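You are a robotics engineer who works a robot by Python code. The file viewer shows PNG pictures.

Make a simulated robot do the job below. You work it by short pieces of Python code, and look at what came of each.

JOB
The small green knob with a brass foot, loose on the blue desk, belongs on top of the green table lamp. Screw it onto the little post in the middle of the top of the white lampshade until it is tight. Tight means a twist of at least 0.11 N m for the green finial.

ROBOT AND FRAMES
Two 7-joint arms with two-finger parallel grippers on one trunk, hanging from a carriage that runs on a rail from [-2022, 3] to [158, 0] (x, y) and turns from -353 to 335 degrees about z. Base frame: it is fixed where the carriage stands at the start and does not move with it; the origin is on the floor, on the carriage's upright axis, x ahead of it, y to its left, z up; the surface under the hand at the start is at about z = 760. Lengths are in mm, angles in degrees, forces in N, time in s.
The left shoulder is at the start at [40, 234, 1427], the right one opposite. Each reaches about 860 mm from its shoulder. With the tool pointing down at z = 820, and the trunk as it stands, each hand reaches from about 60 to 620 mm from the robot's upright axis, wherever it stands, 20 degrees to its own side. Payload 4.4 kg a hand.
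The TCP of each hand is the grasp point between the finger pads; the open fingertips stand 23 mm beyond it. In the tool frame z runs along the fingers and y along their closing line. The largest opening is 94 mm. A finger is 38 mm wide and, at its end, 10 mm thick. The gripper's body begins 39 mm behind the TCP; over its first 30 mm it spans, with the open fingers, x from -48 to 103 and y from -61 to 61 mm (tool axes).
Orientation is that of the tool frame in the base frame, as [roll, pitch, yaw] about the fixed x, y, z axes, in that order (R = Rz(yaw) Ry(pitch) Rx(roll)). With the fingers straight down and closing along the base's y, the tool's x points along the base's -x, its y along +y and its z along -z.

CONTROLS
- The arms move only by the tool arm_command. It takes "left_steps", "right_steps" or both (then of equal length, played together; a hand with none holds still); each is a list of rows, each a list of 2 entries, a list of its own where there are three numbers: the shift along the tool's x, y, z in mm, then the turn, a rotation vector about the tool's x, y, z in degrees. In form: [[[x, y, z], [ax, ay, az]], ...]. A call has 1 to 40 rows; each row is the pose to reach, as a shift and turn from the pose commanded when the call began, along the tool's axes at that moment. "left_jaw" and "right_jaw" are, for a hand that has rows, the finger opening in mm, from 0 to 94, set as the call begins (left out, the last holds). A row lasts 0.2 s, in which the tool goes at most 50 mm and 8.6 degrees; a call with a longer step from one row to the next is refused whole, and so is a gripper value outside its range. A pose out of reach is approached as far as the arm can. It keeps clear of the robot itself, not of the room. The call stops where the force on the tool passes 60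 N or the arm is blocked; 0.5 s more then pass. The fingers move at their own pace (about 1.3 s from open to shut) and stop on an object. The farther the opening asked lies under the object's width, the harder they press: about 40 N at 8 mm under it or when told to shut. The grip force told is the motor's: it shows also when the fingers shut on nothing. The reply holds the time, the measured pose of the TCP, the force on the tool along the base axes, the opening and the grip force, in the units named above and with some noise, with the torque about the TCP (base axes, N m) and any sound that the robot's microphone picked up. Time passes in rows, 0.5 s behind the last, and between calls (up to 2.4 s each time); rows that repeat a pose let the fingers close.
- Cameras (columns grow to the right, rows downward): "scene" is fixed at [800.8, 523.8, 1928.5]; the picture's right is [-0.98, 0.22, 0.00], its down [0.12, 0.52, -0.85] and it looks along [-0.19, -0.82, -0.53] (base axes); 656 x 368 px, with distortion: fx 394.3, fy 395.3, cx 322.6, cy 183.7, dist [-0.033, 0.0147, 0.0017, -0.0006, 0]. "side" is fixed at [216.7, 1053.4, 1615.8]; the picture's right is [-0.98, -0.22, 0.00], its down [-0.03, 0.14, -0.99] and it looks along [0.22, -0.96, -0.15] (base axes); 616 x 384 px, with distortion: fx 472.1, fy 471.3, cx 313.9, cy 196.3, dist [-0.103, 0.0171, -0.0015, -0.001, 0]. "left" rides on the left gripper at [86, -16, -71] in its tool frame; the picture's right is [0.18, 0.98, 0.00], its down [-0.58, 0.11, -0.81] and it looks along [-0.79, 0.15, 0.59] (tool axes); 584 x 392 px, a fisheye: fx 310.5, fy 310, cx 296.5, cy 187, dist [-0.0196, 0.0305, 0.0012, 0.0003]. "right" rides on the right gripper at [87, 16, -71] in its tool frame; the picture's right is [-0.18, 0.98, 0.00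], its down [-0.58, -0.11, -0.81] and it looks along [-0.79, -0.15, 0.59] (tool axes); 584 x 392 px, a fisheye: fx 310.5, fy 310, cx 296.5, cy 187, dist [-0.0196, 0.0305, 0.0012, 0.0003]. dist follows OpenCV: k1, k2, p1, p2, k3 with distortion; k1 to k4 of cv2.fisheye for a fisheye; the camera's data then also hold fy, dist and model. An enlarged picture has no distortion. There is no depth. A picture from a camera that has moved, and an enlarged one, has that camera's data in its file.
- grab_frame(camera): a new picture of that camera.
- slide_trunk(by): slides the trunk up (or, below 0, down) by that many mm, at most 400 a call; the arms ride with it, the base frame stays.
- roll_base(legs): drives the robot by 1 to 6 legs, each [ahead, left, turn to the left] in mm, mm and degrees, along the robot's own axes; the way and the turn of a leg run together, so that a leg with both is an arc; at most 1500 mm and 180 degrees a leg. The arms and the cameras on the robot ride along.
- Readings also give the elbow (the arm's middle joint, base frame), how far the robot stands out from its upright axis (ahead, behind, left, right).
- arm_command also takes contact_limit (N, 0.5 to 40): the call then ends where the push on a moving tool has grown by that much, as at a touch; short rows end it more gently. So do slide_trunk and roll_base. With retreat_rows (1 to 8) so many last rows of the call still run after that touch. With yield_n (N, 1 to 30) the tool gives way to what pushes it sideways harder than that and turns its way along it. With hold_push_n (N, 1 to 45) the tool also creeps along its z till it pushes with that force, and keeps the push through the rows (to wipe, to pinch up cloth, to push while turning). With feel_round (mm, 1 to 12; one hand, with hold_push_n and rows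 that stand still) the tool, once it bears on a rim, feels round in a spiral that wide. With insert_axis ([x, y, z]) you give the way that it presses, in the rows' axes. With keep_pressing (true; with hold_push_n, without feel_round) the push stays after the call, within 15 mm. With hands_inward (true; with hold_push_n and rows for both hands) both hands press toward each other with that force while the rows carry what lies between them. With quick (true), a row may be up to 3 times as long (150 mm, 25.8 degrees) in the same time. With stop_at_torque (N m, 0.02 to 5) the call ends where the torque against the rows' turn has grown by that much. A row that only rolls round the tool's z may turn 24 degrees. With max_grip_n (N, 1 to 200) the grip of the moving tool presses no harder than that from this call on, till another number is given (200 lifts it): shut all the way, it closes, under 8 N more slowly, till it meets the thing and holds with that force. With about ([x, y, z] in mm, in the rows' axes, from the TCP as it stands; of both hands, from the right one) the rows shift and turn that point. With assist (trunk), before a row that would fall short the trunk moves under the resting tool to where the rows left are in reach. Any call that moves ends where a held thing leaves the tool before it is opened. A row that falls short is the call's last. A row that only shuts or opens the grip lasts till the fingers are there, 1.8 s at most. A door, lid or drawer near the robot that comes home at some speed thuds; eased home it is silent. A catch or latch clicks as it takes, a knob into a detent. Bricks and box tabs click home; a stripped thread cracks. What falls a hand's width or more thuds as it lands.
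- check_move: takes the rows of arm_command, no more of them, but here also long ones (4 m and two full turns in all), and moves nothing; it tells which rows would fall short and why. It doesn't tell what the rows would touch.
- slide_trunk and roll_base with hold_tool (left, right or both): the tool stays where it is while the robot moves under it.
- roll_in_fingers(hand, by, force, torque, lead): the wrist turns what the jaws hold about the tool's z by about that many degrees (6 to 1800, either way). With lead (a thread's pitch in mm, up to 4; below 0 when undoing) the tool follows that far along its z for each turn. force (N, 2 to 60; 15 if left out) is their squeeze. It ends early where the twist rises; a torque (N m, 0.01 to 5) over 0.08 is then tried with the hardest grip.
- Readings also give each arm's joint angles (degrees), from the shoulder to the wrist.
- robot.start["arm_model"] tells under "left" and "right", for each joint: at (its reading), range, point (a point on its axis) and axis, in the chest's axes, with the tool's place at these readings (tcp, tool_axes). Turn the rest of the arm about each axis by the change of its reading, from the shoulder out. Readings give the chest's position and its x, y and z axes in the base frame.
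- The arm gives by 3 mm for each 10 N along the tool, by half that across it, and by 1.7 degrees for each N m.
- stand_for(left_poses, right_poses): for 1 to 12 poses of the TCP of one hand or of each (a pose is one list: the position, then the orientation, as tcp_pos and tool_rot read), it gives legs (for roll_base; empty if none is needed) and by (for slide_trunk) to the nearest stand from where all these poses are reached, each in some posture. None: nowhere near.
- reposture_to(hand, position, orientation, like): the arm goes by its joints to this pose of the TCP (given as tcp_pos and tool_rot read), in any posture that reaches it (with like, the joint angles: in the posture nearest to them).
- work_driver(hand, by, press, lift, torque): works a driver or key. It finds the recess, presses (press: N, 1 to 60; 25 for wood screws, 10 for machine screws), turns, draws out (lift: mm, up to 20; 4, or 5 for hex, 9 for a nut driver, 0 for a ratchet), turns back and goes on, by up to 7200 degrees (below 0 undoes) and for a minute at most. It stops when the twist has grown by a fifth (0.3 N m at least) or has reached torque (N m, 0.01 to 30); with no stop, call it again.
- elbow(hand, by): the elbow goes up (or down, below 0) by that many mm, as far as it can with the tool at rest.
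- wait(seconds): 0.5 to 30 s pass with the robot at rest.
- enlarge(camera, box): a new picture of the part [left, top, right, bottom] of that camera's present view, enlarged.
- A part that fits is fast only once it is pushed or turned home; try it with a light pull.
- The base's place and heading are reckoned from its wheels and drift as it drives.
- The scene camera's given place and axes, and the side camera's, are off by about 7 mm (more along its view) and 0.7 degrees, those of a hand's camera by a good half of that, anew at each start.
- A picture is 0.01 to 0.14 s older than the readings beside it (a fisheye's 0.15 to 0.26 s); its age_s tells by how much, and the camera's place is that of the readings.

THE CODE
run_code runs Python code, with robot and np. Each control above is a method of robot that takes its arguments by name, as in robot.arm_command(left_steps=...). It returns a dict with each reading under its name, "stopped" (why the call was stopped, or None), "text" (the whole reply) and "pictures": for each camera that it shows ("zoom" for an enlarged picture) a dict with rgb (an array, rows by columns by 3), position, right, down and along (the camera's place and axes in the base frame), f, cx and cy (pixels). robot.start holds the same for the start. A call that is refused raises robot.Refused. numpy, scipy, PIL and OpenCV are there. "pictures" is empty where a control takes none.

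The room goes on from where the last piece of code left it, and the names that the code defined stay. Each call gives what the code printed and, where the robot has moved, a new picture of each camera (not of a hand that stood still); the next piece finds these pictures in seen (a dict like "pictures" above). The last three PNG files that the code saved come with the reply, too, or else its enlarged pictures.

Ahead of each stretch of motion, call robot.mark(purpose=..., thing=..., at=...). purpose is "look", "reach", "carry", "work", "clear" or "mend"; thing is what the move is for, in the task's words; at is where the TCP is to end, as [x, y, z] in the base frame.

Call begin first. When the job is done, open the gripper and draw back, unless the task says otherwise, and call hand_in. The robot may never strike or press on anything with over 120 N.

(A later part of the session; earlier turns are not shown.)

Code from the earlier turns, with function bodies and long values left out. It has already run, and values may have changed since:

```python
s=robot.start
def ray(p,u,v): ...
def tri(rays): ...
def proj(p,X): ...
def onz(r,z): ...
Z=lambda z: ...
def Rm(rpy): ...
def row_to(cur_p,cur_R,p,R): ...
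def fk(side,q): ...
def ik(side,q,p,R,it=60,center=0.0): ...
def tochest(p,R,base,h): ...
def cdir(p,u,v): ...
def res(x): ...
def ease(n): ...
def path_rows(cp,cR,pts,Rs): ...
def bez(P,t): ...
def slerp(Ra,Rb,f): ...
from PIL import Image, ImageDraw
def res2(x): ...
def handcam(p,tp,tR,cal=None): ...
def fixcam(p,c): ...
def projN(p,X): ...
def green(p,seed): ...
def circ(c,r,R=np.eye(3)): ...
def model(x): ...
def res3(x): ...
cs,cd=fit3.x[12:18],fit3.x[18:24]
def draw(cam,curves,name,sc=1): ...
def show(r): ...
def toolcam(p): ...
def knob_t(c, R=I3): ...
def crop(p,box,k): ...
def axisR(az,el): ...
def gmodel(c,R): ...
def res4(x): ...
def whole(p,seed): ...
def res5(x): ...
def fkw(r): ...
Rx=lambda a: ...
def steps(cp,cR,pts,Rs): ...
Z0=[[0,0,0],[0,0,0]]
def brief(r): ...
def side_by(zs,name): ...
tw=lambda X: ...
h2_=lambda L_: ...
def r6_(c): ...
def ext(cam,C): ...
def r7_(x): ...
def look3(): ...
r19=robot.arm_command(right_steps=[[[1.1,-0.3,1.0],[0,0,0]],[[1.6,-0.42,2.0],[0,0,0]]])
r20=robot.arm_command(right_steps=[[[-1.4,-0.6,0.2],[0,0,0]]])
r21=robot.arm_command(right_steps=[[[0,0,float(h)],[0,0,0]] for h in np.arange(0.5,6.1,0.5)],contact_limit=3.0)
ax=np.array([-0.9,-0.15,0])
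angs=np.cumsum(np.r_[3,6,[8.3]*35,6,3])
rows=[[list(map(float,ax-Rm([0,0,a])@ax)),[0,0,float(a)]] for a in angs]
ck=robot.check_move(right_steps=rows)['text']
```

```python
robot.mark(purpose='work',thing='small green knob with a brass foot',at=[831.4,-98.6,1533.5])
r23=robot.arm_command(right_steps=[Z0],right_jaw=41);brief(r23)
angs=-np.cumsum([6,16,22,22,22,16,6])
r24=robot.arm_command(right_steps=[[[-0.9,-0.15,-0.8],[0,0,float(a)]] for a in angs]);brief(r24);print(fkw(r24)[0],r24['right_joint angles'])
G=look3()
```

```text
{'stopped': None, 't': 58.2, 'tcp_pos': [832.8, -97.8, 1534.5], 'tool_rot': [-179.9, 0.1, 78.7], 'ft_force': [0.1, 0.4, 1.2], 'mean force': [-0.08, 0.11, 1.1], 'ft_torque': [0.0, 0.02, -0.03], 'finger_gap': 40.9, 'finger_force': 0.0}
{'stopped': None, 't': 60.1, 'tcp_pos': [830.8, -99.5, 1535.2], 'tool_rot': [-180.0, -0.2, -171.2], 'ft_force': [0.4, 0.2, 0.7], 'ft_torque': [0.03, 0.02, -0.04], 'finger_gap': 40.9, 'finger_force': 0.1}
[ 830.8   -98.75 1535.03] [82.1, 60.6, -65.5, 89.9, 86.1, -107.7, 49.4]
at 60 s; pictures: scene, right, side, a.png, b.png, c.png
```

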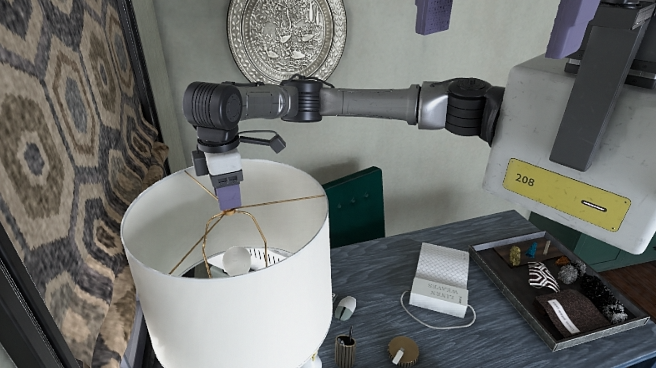

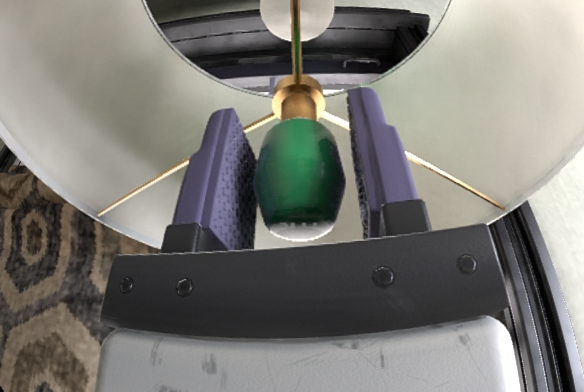

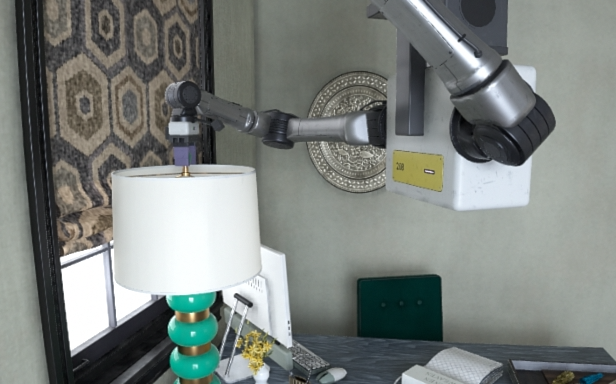

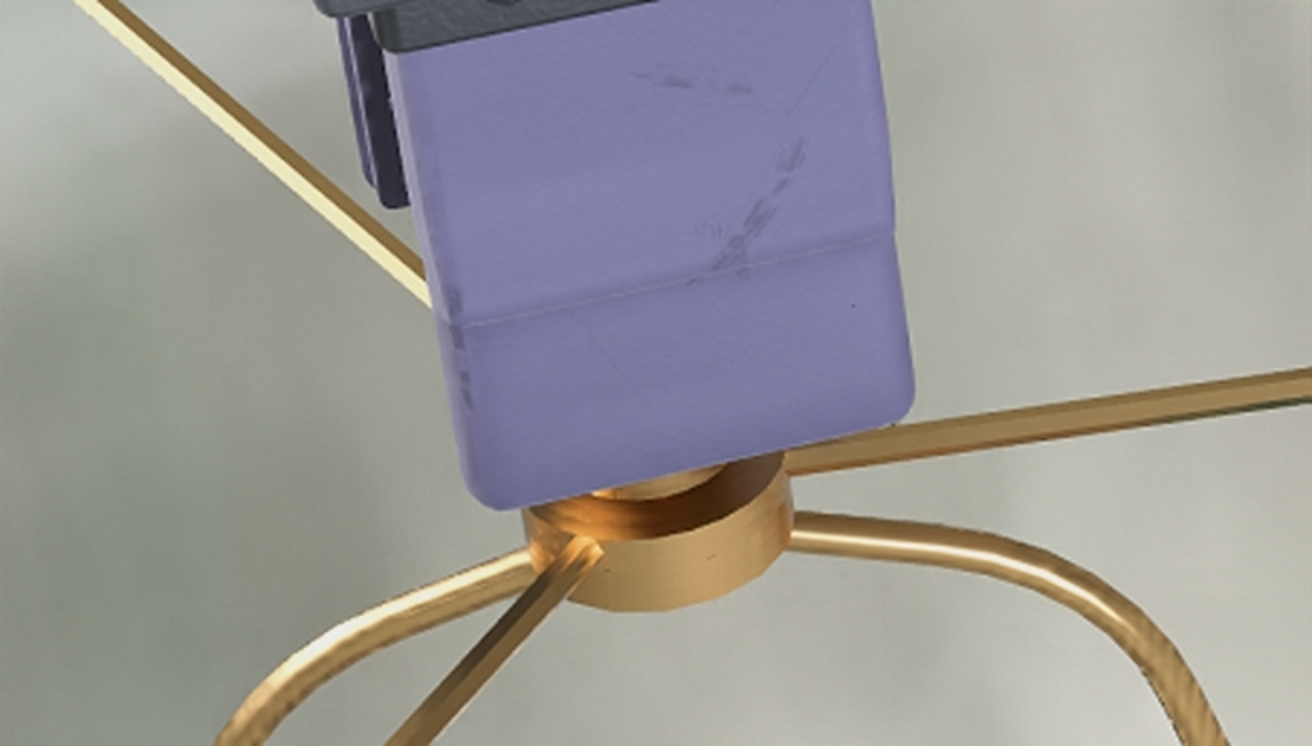

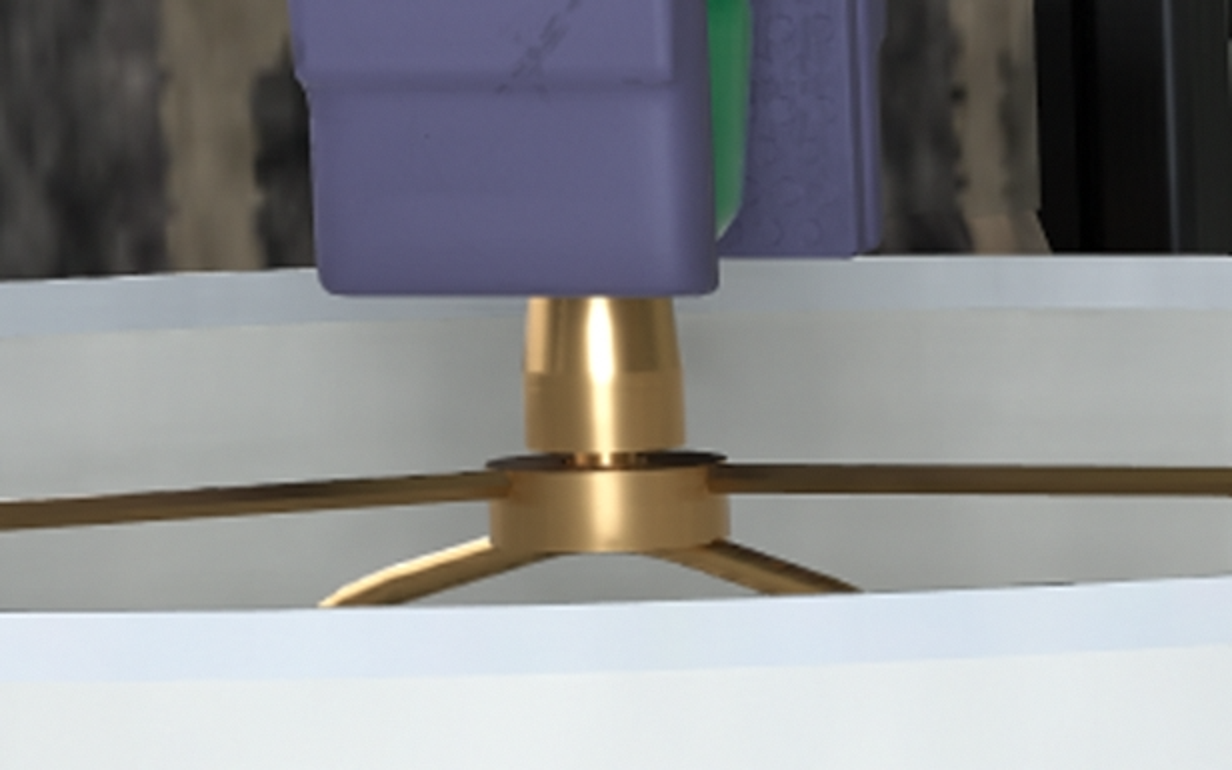

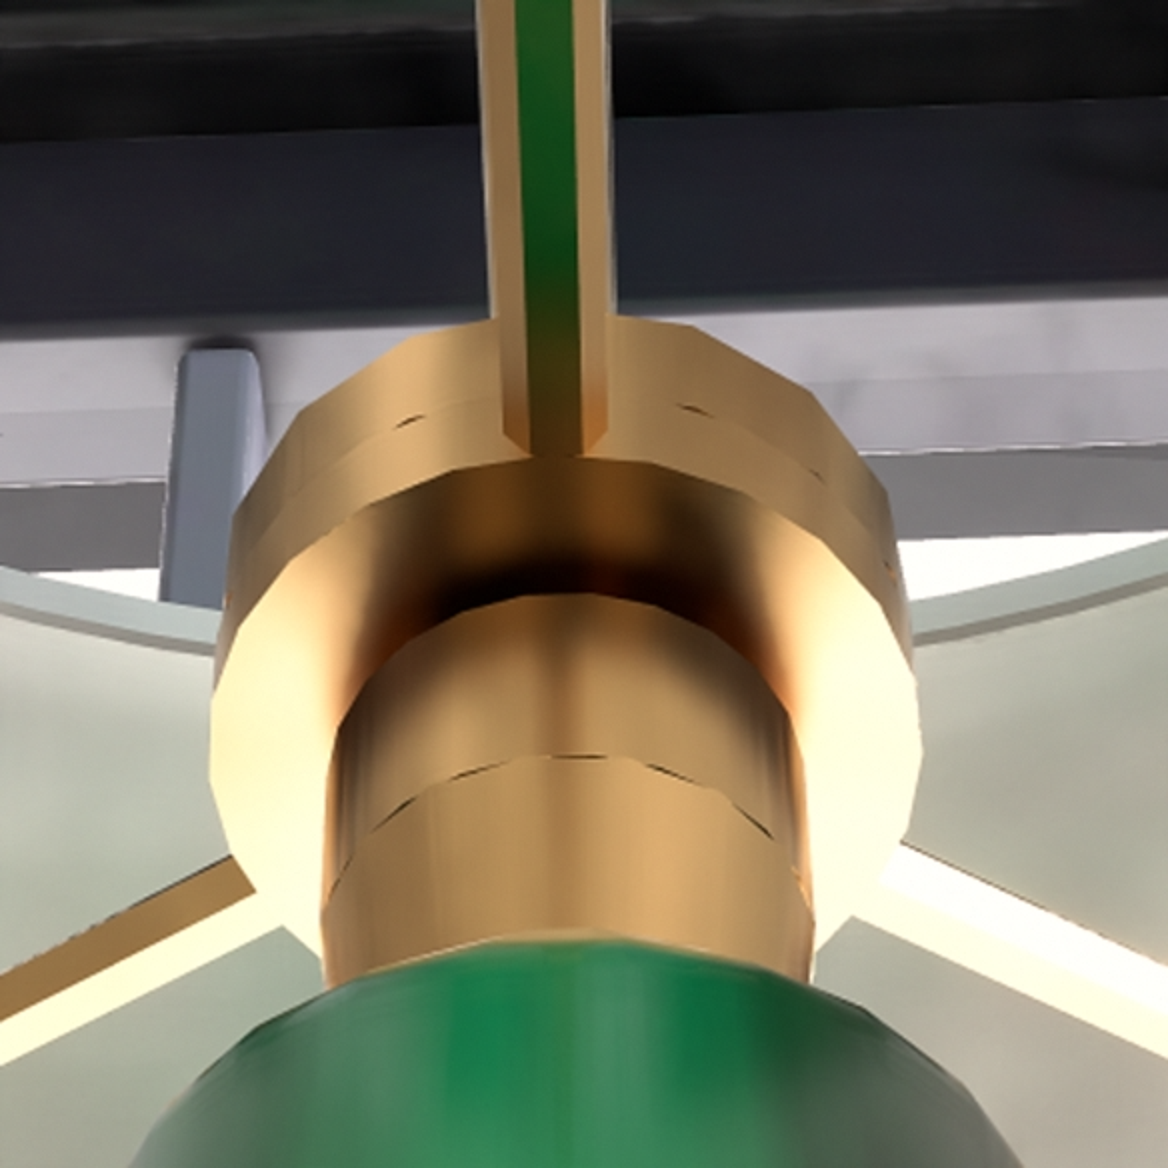

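```python
robot.mark(purpose='work',thing='small green knob with a brass foot',at=[831.2,-98.8,1533.7])
r25=robot.roll_in_fingers(hand='right',by=800,force=15,torque=0.16,lead=0.95);show(r25);print(fkw(r25)[0])
G=look3()
```

```text
t: 79.7
right_tcp_pos: [831.5, -98.4, 1532.6]
right_tool_rot: [179.7, 0.2, -153.8]
right_ft_force: [0.2, 0.2, -0.3]
right_mean force: [0.03, -0.07, -0.08]
right_ft_torque: [0.02, -0.01, 0.04]
right_finger_gap: 48.4
right_finger_force: 0.1
right_joint angles: [73.7, 58.2, -52.8, 90.0, 81.0, -112.8, 31.2]
right_elbow: [644.0, -338.2, 1577.6]
trunk travel left (down, up): [-753.0, 17.0]
robot x, y, heading: [150.2, -2.1, 30.2]
stands out: [590.0, 94.0, 296.0, 618.0]
chest position: [150.5, 0.6, 1616.8]
chest axes: [[0.8636, 0.5042, 0.0], [-0.5042, 0.8636, 0.0], [0.0, 0.0, 1.0]]
fingers rolled: 217.0
strokes: 4
stopped: the twist at the wrist rose to the torque asked for
stopped: the twist at the wrist rose to the torque asked for
[ 831.03  -98.53 1534.02]
at 80 s; pictures: scene, right, side, a.png, b.png, c.png
```

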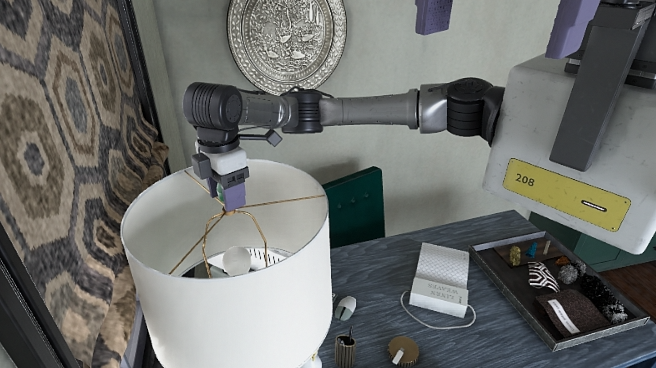

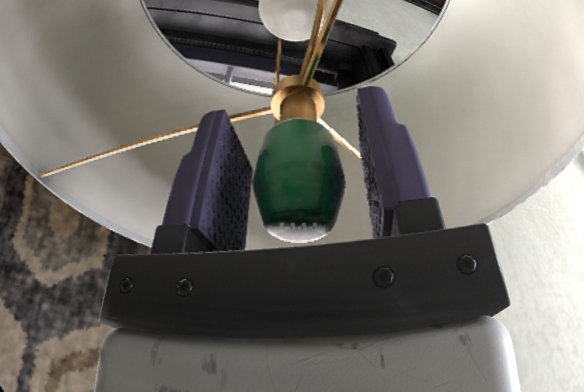

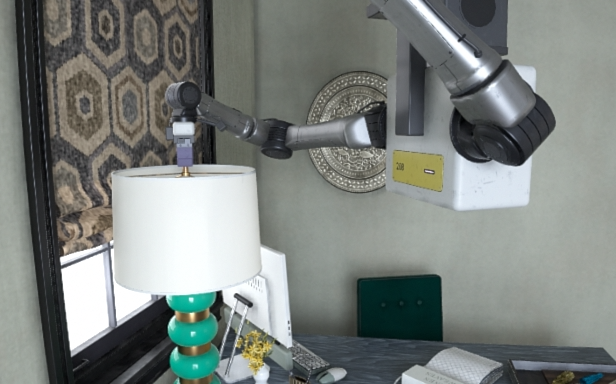

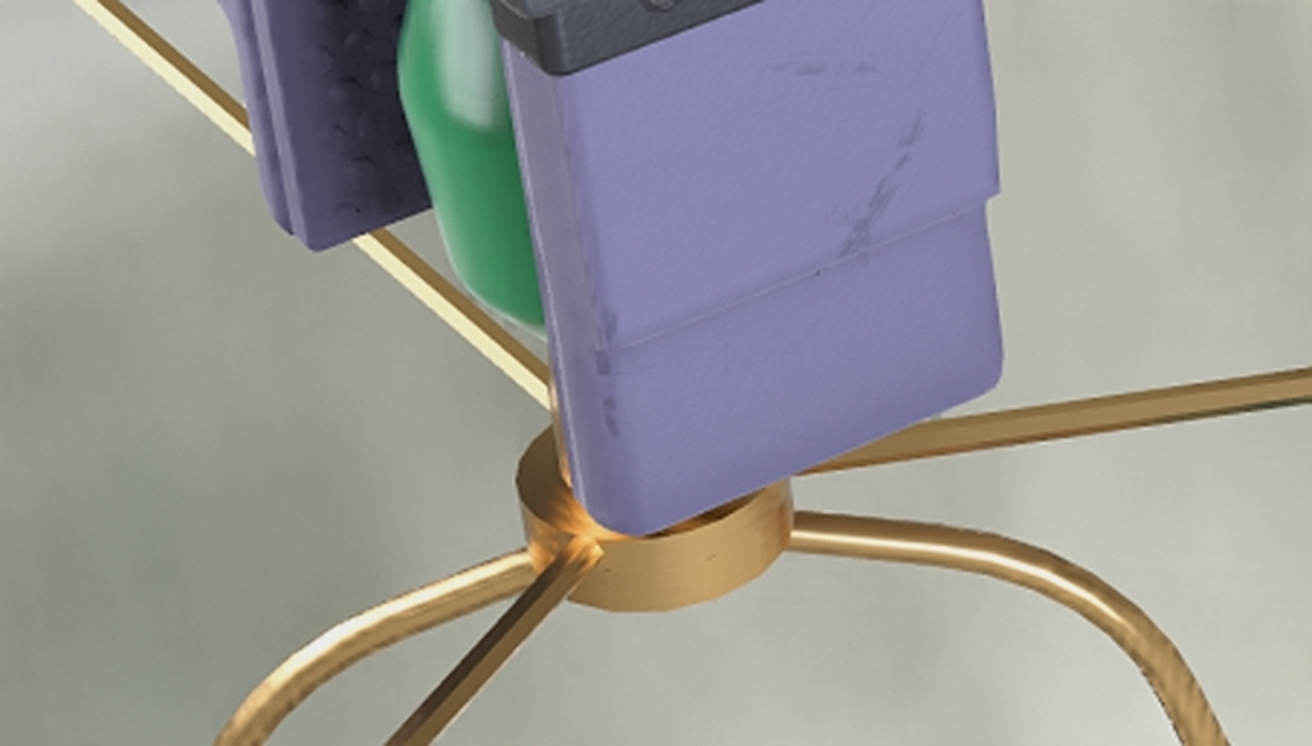

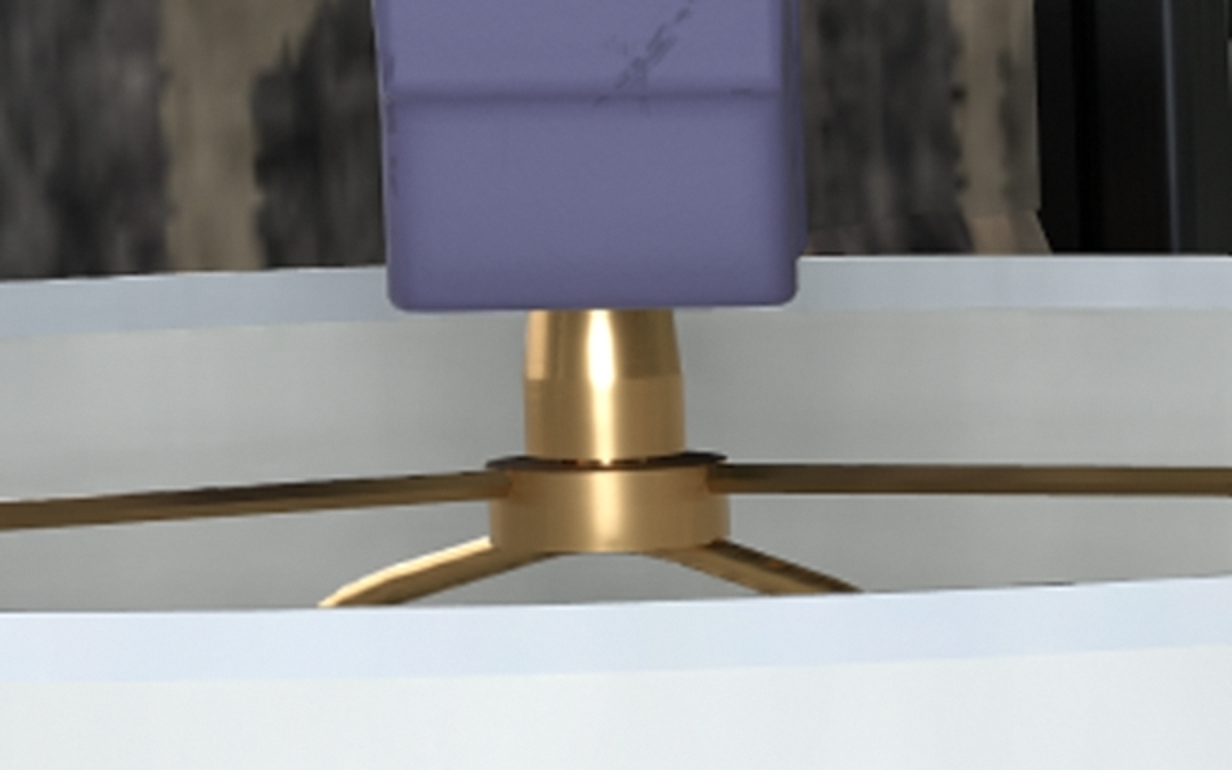

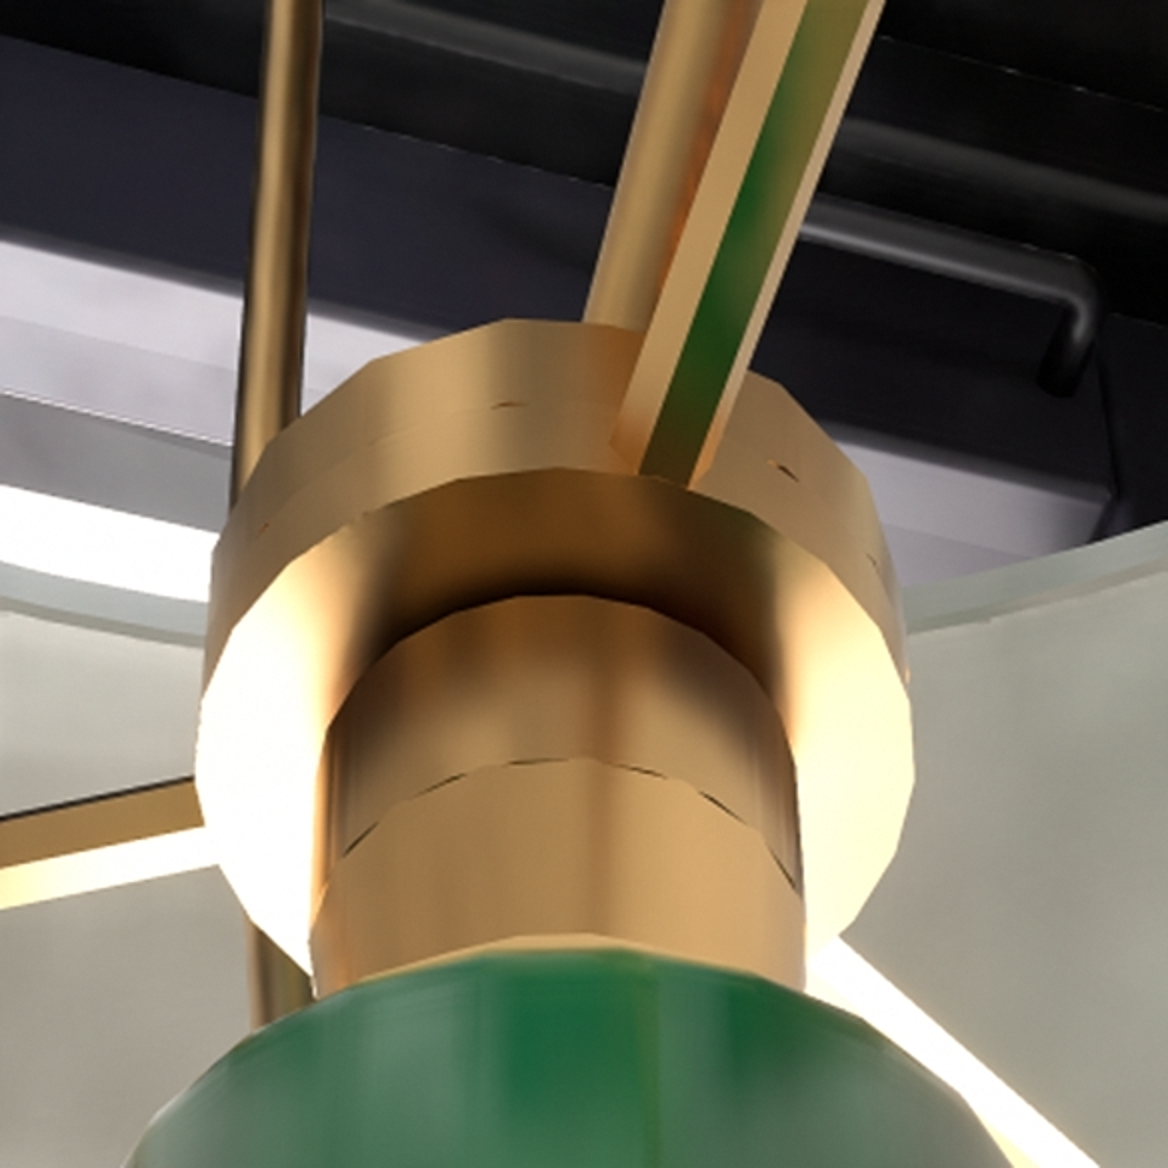

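```python
J1=robot.enlarge(camera='scene',box=[170,75,340,225])
J2=robot.enlarge(camera='side',box=[155,75,315,185])
J3=robot.enlarge(camera='side',box=[175,165,197,179])
side_by([J1],'a.png');side_by([J2],'b.png')
im=Image.fromarray(Z(J3)['rgb']);im.resize((im.width*2,im.height*2),Image.BICUBIC).save('c.png');print(J3['text'])
```

```text
14.61 times; it has an f, cx and cy of its own
at 80 s; pictures: a.png, b.png, c.png
```

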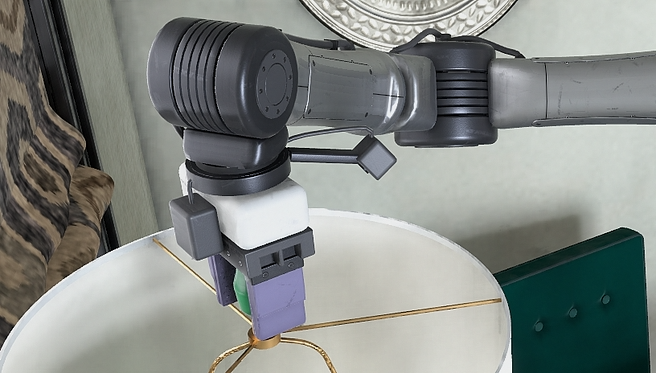

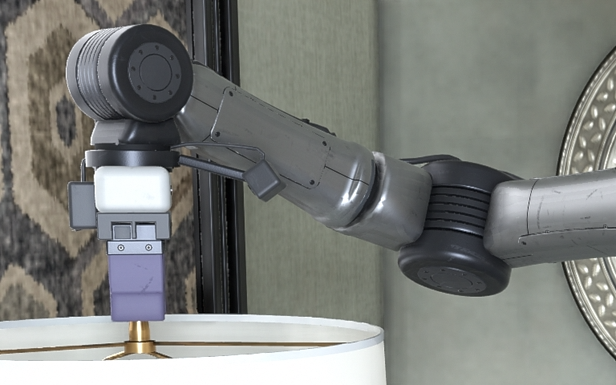

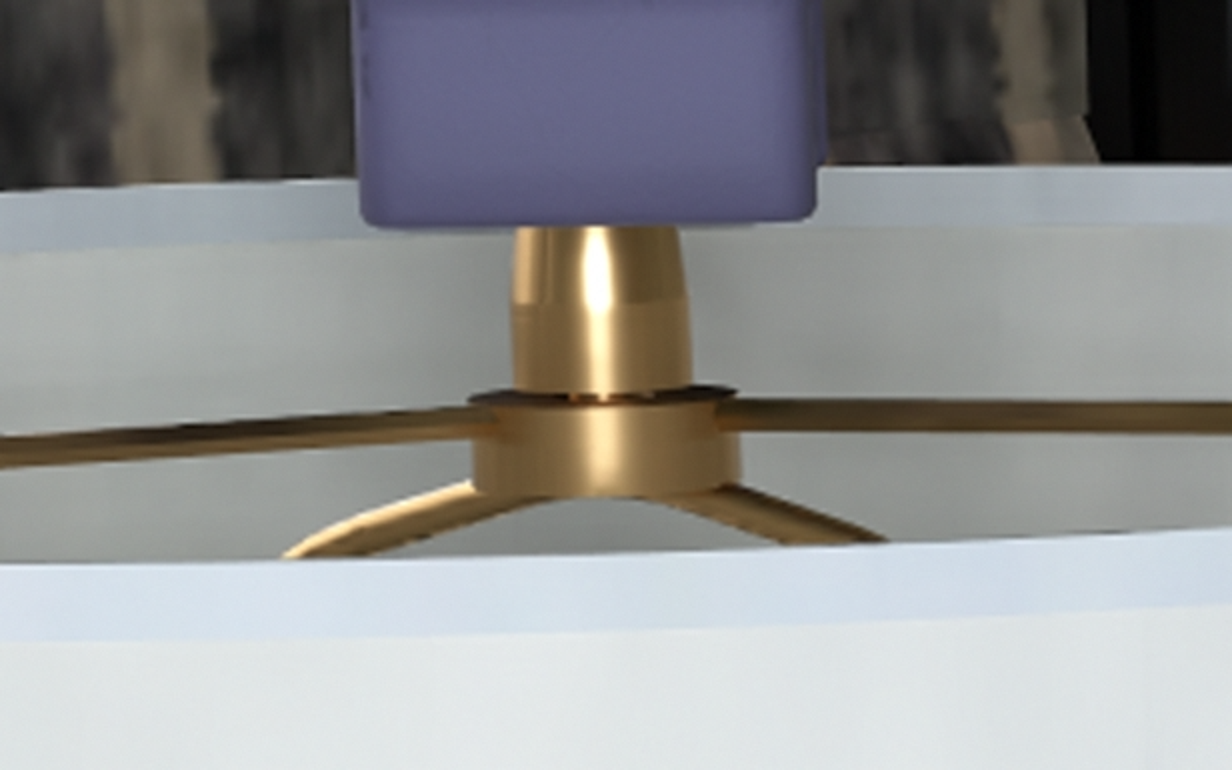

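```python
robot.mark(purpose='work',thing='small green knob with a brass foot',at=[831.3,-98.5,1533.5])
r26=robot.arm_command(right_steps=[Z0],right_jaw=26.5);show(r26)
K0=robot.enlarge(camera='right',box=[260,55,340,135])
r27=robot.arm_command(right_steps=[[[0,0,0],[0,0,float(a)]] for a in np.arange(1,31)*0.25],stop_at_torque=0.14);show(r27)
K1=robot.enlarge(camera='right',box=[260,55,340,135]);side_by([K0,K1],'a.png')
```

```text
t: 81.0
right_tcp_pos: [831.5, -98.4, 1532.6]
right_tool_rot: [179.7, 0.2, -153.8]
right_ft_force: [0.6, 0.6, 0.0]
right_mean force: [-0.08, -0.12, 0.12]
right_ft_torque: [-0.02, -0.01, -0.01]
right_finger_gap: 31.3
right_finger_force: 20.0
right_joint angles: [73.7, 58.2, -52.8, 90.0, 81.0, -112.8, 31.2]
right_elbow: [644.0, -338.2, 1577.6]
right joints allow a turn about the tool's z of: [140.0, -200.0]
trunk travel left (down, up): [-753.0, 17.0]
robot x, y, heading: [150.2, -2.1, 30.2]
stands out: [590.0, 94.0, 296.0, 618.0]
chest position: [150.5, 0.6, 1616.8]
chest axes: [[0.8636, 0.5042, 0.0], [-0.5042, 0.8636, 0.0], [0.0, 0.0, 1.0]]
stopped: None
t: 82.3
right_tcp_pos: [831.5, -98.4, 1532.6]
right_tool_rot: [179.7, 0.1, -153.9]
right_ft_force: [0.1, 0.3, 0.9]
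right_ft_torque: [-0.01, 0.03, 0.04]
right_finger_gap: 31.3
right_finger_force: 19.7
right_joint angles: [76.5, 59.2, -57.0, 90.0, 82.8, -110.9, 31.7]
right_elbow: [645.7, -340.4, 1582.5]
right joints allow a turn about the tool's z of: [140.0, -200.0]
trunk travel left (down, up): [-752.0, 18.0]
robot x, y, heading: [150.2, -2.2, 30.2]
stands out: [590.0, 94.0, 296.0, 620.0]
chest position: [150.5, 0.6, 1616.5]
chest axes: [[0.8636, 0.5042, 0.0], [-0.5042, 0.8636, 0.0], [0.0, 0.0, 1.0]]
stopped in row 5 (right hand): the torque grew by the amount asked; the commanded pose is now the measured one
stopped: stopped in row 5 (right hand): the torque grew by the amount asked; the commanded pose is now the measured one
at 82 s; pictures: scene, right, side, a.png
```

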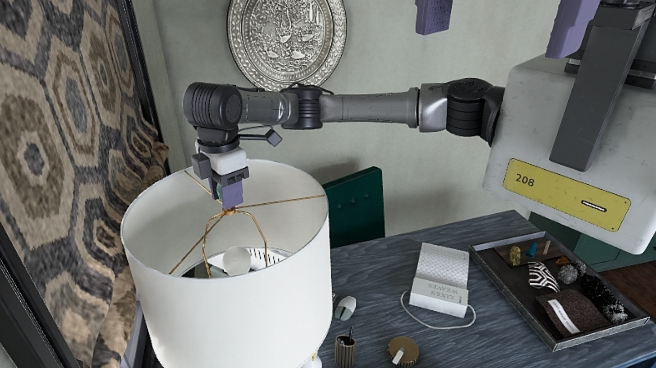

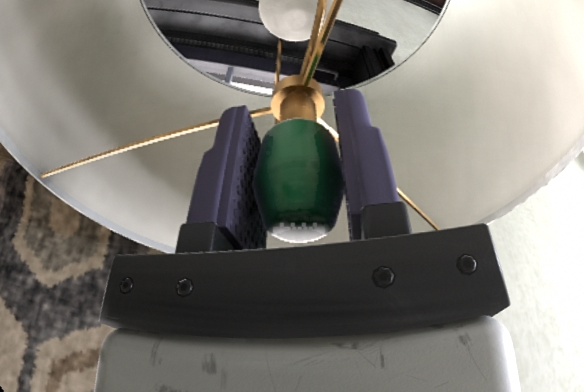

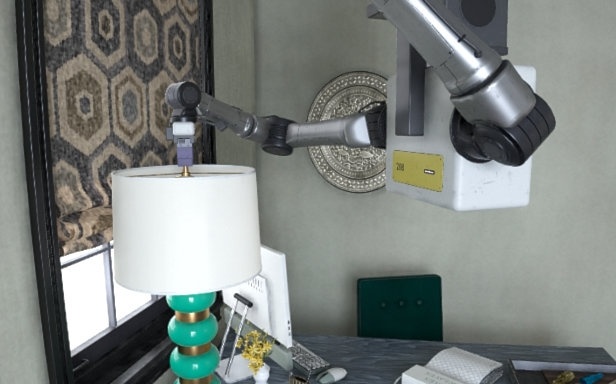

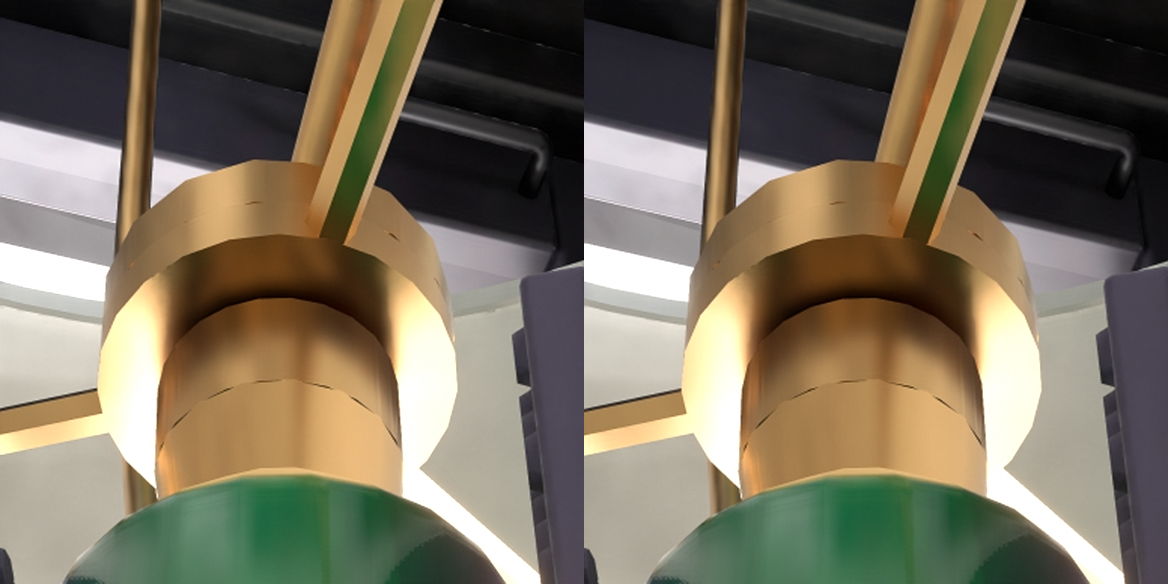

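```python
robot.mark(purpose='work',thing='small green knob with a brass foot',at=[831.3,-98.5,1534])
r28=robot.arm_command(right_steps=[[[0,0,-h],[0,0,0]] for h in (0.6,1.2)]);brief(r28)
J4=robot.enlarge(camera='side',box=[175,165,197,179]);side_by([J3,J4],'a.png')
cp=np.array([831.3,-98.5,1534.5]);cR=Rm(r28['right_tool_rot'])
tgt=np.array([715,-200,1635.])
ts=ease(13)
pts_=[bez([cp,cp+[0,0,85],cp+[0,0,100],tgt],t) for t in ts];print(np.array(pts_))
rows=path_rows(cp,cR,pts_,[cR]*len(ts));print(robot.check_move(right_steps=rows)['text'])
```

```text
{'stopped': None, 't': 83.0, 'tcp_pos': [831.5, -98.4, 1532.6], 'tool_rot': [179.7, 0.1, -153.9], 'ft_force': [0.5, -1.4, -1.9], 'ft_torque': [-0.02, -0.04, 0.05], 'finger_gap': 31.3, 'finger_force': 19.5}
[[ 831.3   -98.5  1538.74]
 [ 831.27  -98.53 1549.91]
 [ 831.01  -98.75 1565.27]
 [ 829.96  -99.67 1582.  ]
 [ 827.12 -102.15 1597.77]
 [ 821.23 -107.29 1611.02]
 [ 811.14 -116.09 1621.02]
 [ 796.32 -129.03 1627.77]
 [ 777.32 -145.61 1631.81]
 [ 756.08 -164.15 1633.87]
 [ 735.85 -181.81 1634.71]
 [ 720.78 -194.96 1634.96]
 [ 715.   -200.   1635.  ]]
every row is in reach
at 83 s; pictures: scene, side, a.png
```

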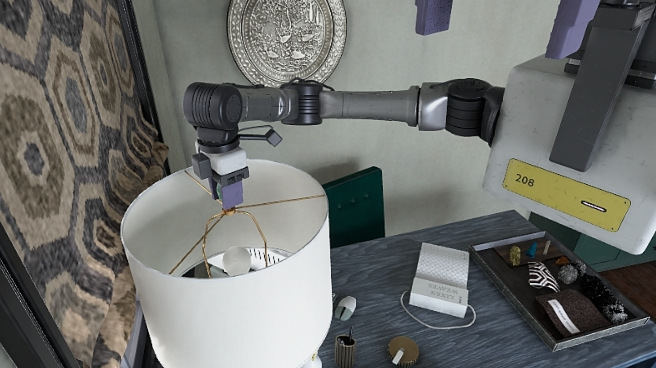

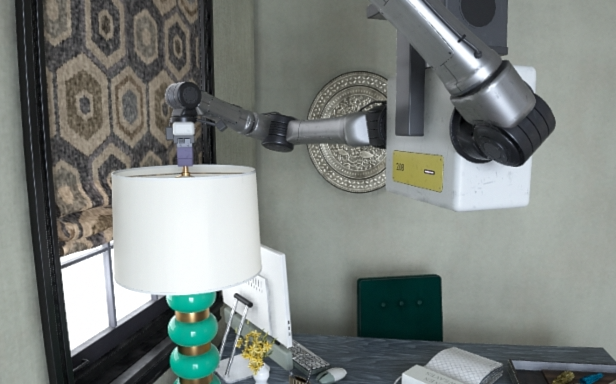

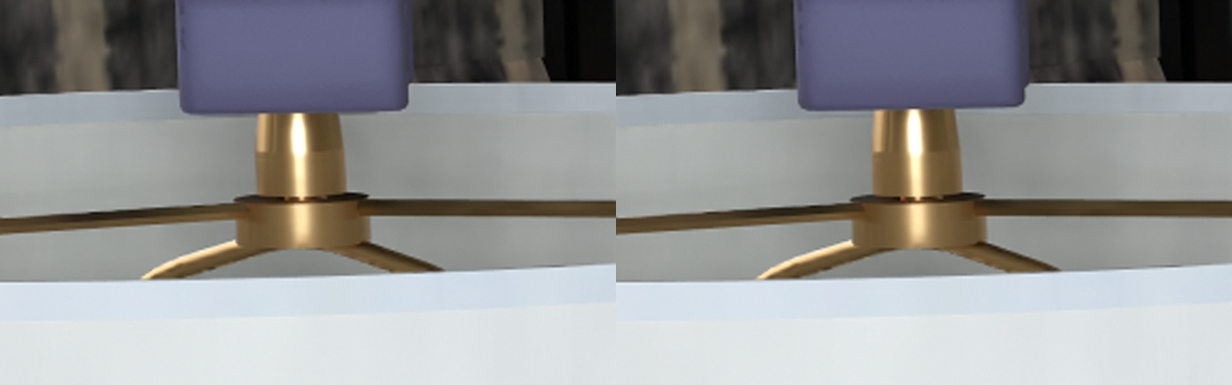

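```python
robot.mark(purpose='clear',thing='small green knob with a brass foot',at=tgt.tolist())
r29=robot.arm_command(right_steps=[Z0],right_jaw=56);brief(r29)
r30=robot.arm_command(right_steps=rows);show(r30)
M1=robot.enlarge(camera='scene',box=[185,168,273,222])
M2=robot.enlarge(camera='side',box=[153,143,219,184])
side_by([M1],'a.png');side_by([M2],'b.png')
now=robot.grab_frame(camera='scene')['pictures']['scene']
Image.fromarray(np.hstack([s['pictures']['scene']['rgb'],now['rgb']])).save('c.png')
```

```text
{'stopped': None, 't': 83.7, 'tcp_pos': [831.4, -99.2, 1534.2], 'tool_rot': [179.7, 0.1, -153.9], 'ft_force': [0.9, -0.4, 0.7], 'mean force': [0.49, 0.03, -1.24], 'ft_torque': [-0.04, 0.01, -0.01], 'finger_gap': 56.1, 'finger_force': 0.1}
t: 86.8
right_tcp_pos: [715.1, -200.7, 1635.5]
right_tool_rot: [179.8, 0.2, -153.9]
right_ft_force: [-1.1, -0.9, 0.0]
right_ft_torque: [0.01, 0.01, 0.03]
right_finger_gap: 56.1
right_finger_force: 0.0
right_joint angles: [109.4, 80.0, -80.3, 110.8, 104.5, -115.1, 38.6]
right_elbow: [562.0, -452.9, 1649.1]
right joints allow a turn about the tool's z of: [130.0, -210.0]
trunk travel left (down, up): [-752.0, 18.0]
robot x, y, heading: [150.2, -2.2, 30.2]
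stands out: [574.0, 94.0, 296.0, 668.0]
chest position: [150.9, -0.6, 1615.7]
chest axes: [[0.8636, 0.5042, 0.0], [-0.5042, 0.8636, 0.0], [0.0, 0.0, 1.0]]
stopped: None
at 87 s; pictures: scene, right, side, a.png, b.png, c.png
```

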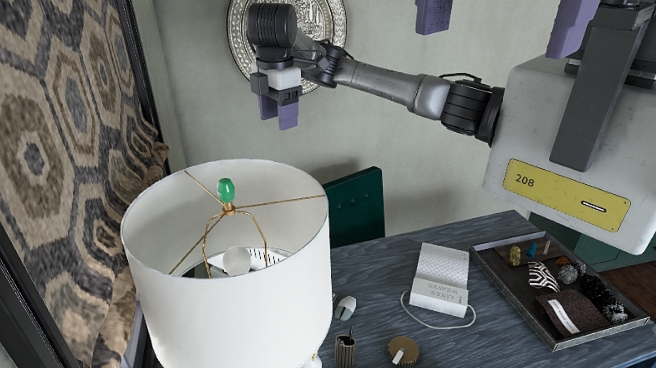

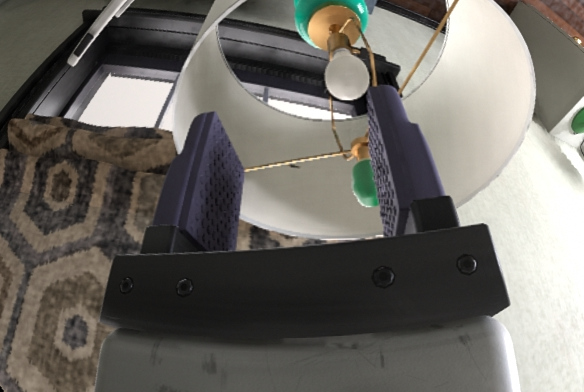

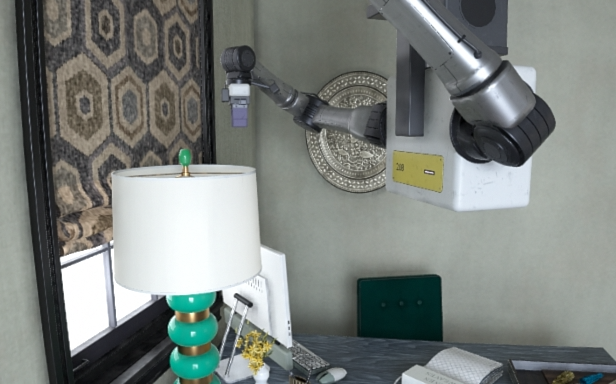

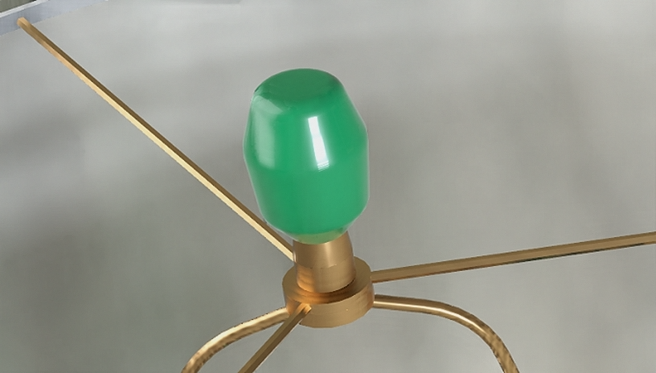

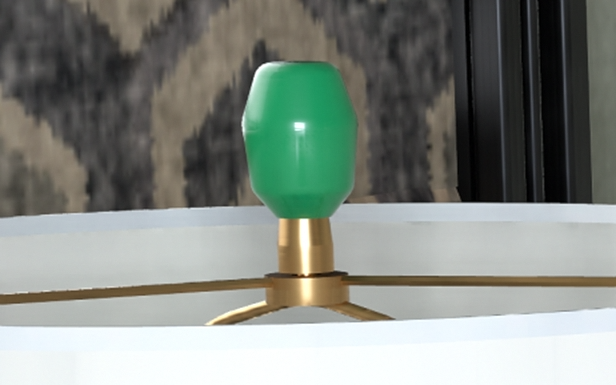

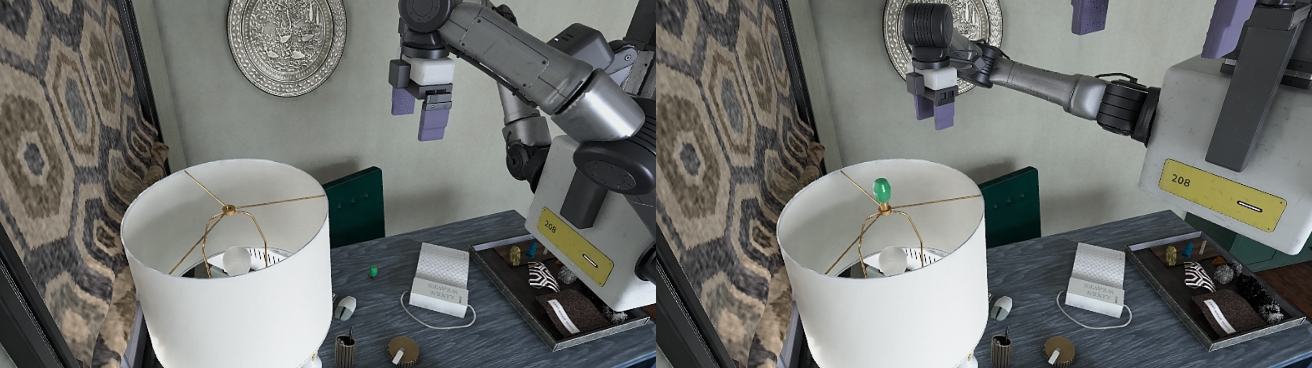

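```python
cS=fixcam(Z(M1),cs);cD=fixcam(Z(M2),cd)
top=tri([ray(cS,297,88),ray(cD,296.5,63.5)])[0];hub=tri([ray(cS,327,279.5),ray(cD,306.5,274.5)])[0]
v=top-hub;print(v,'tilt',np.degrees(np.arctan2(np.linalg.norm(v[:2]),v[2])))
for cam,uv,nm in ((cS,(327,279.5),'a.png'),(cD,(306.5,274.5),'b.png')):
    cam=dict(cam);o=np.array(uv)-projN(cam,hub);cam['cx']+=o[0];cam['cy']+=o[1]
    draw(cam,knob_t(hub+[0,0,44],Rm([180,0,0])),nm,2)
```

```text
[-0.16  1.14 61.94] tilt 1.0660233786065183
at 87 s; pictures: a.png, b.png
```

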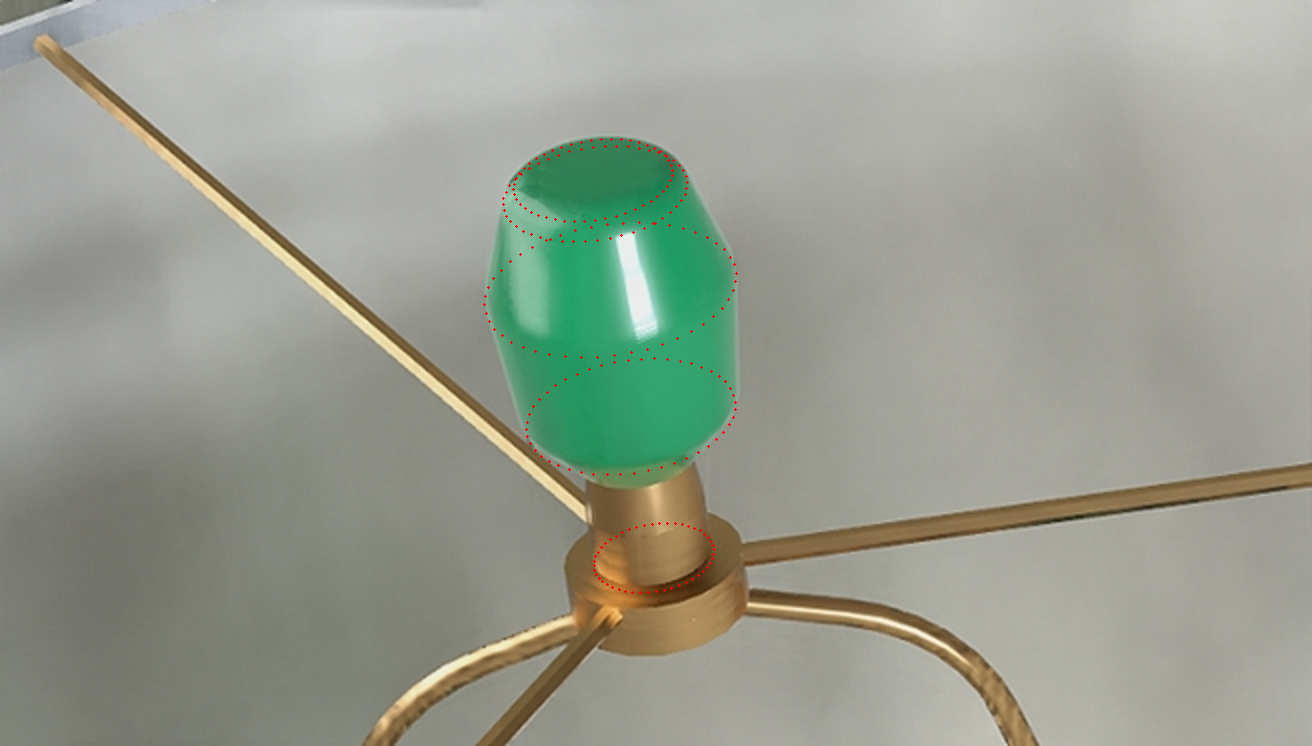

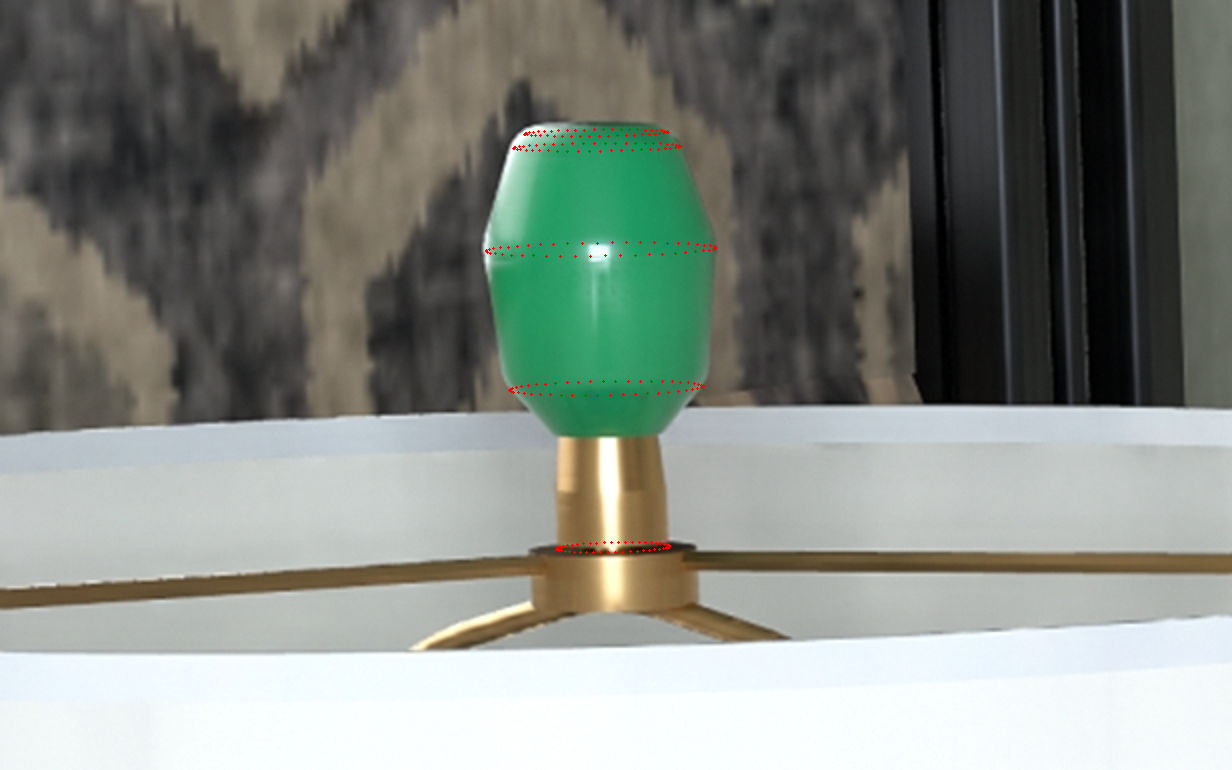

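Request:
hand_in()

```text
Handed in.
```

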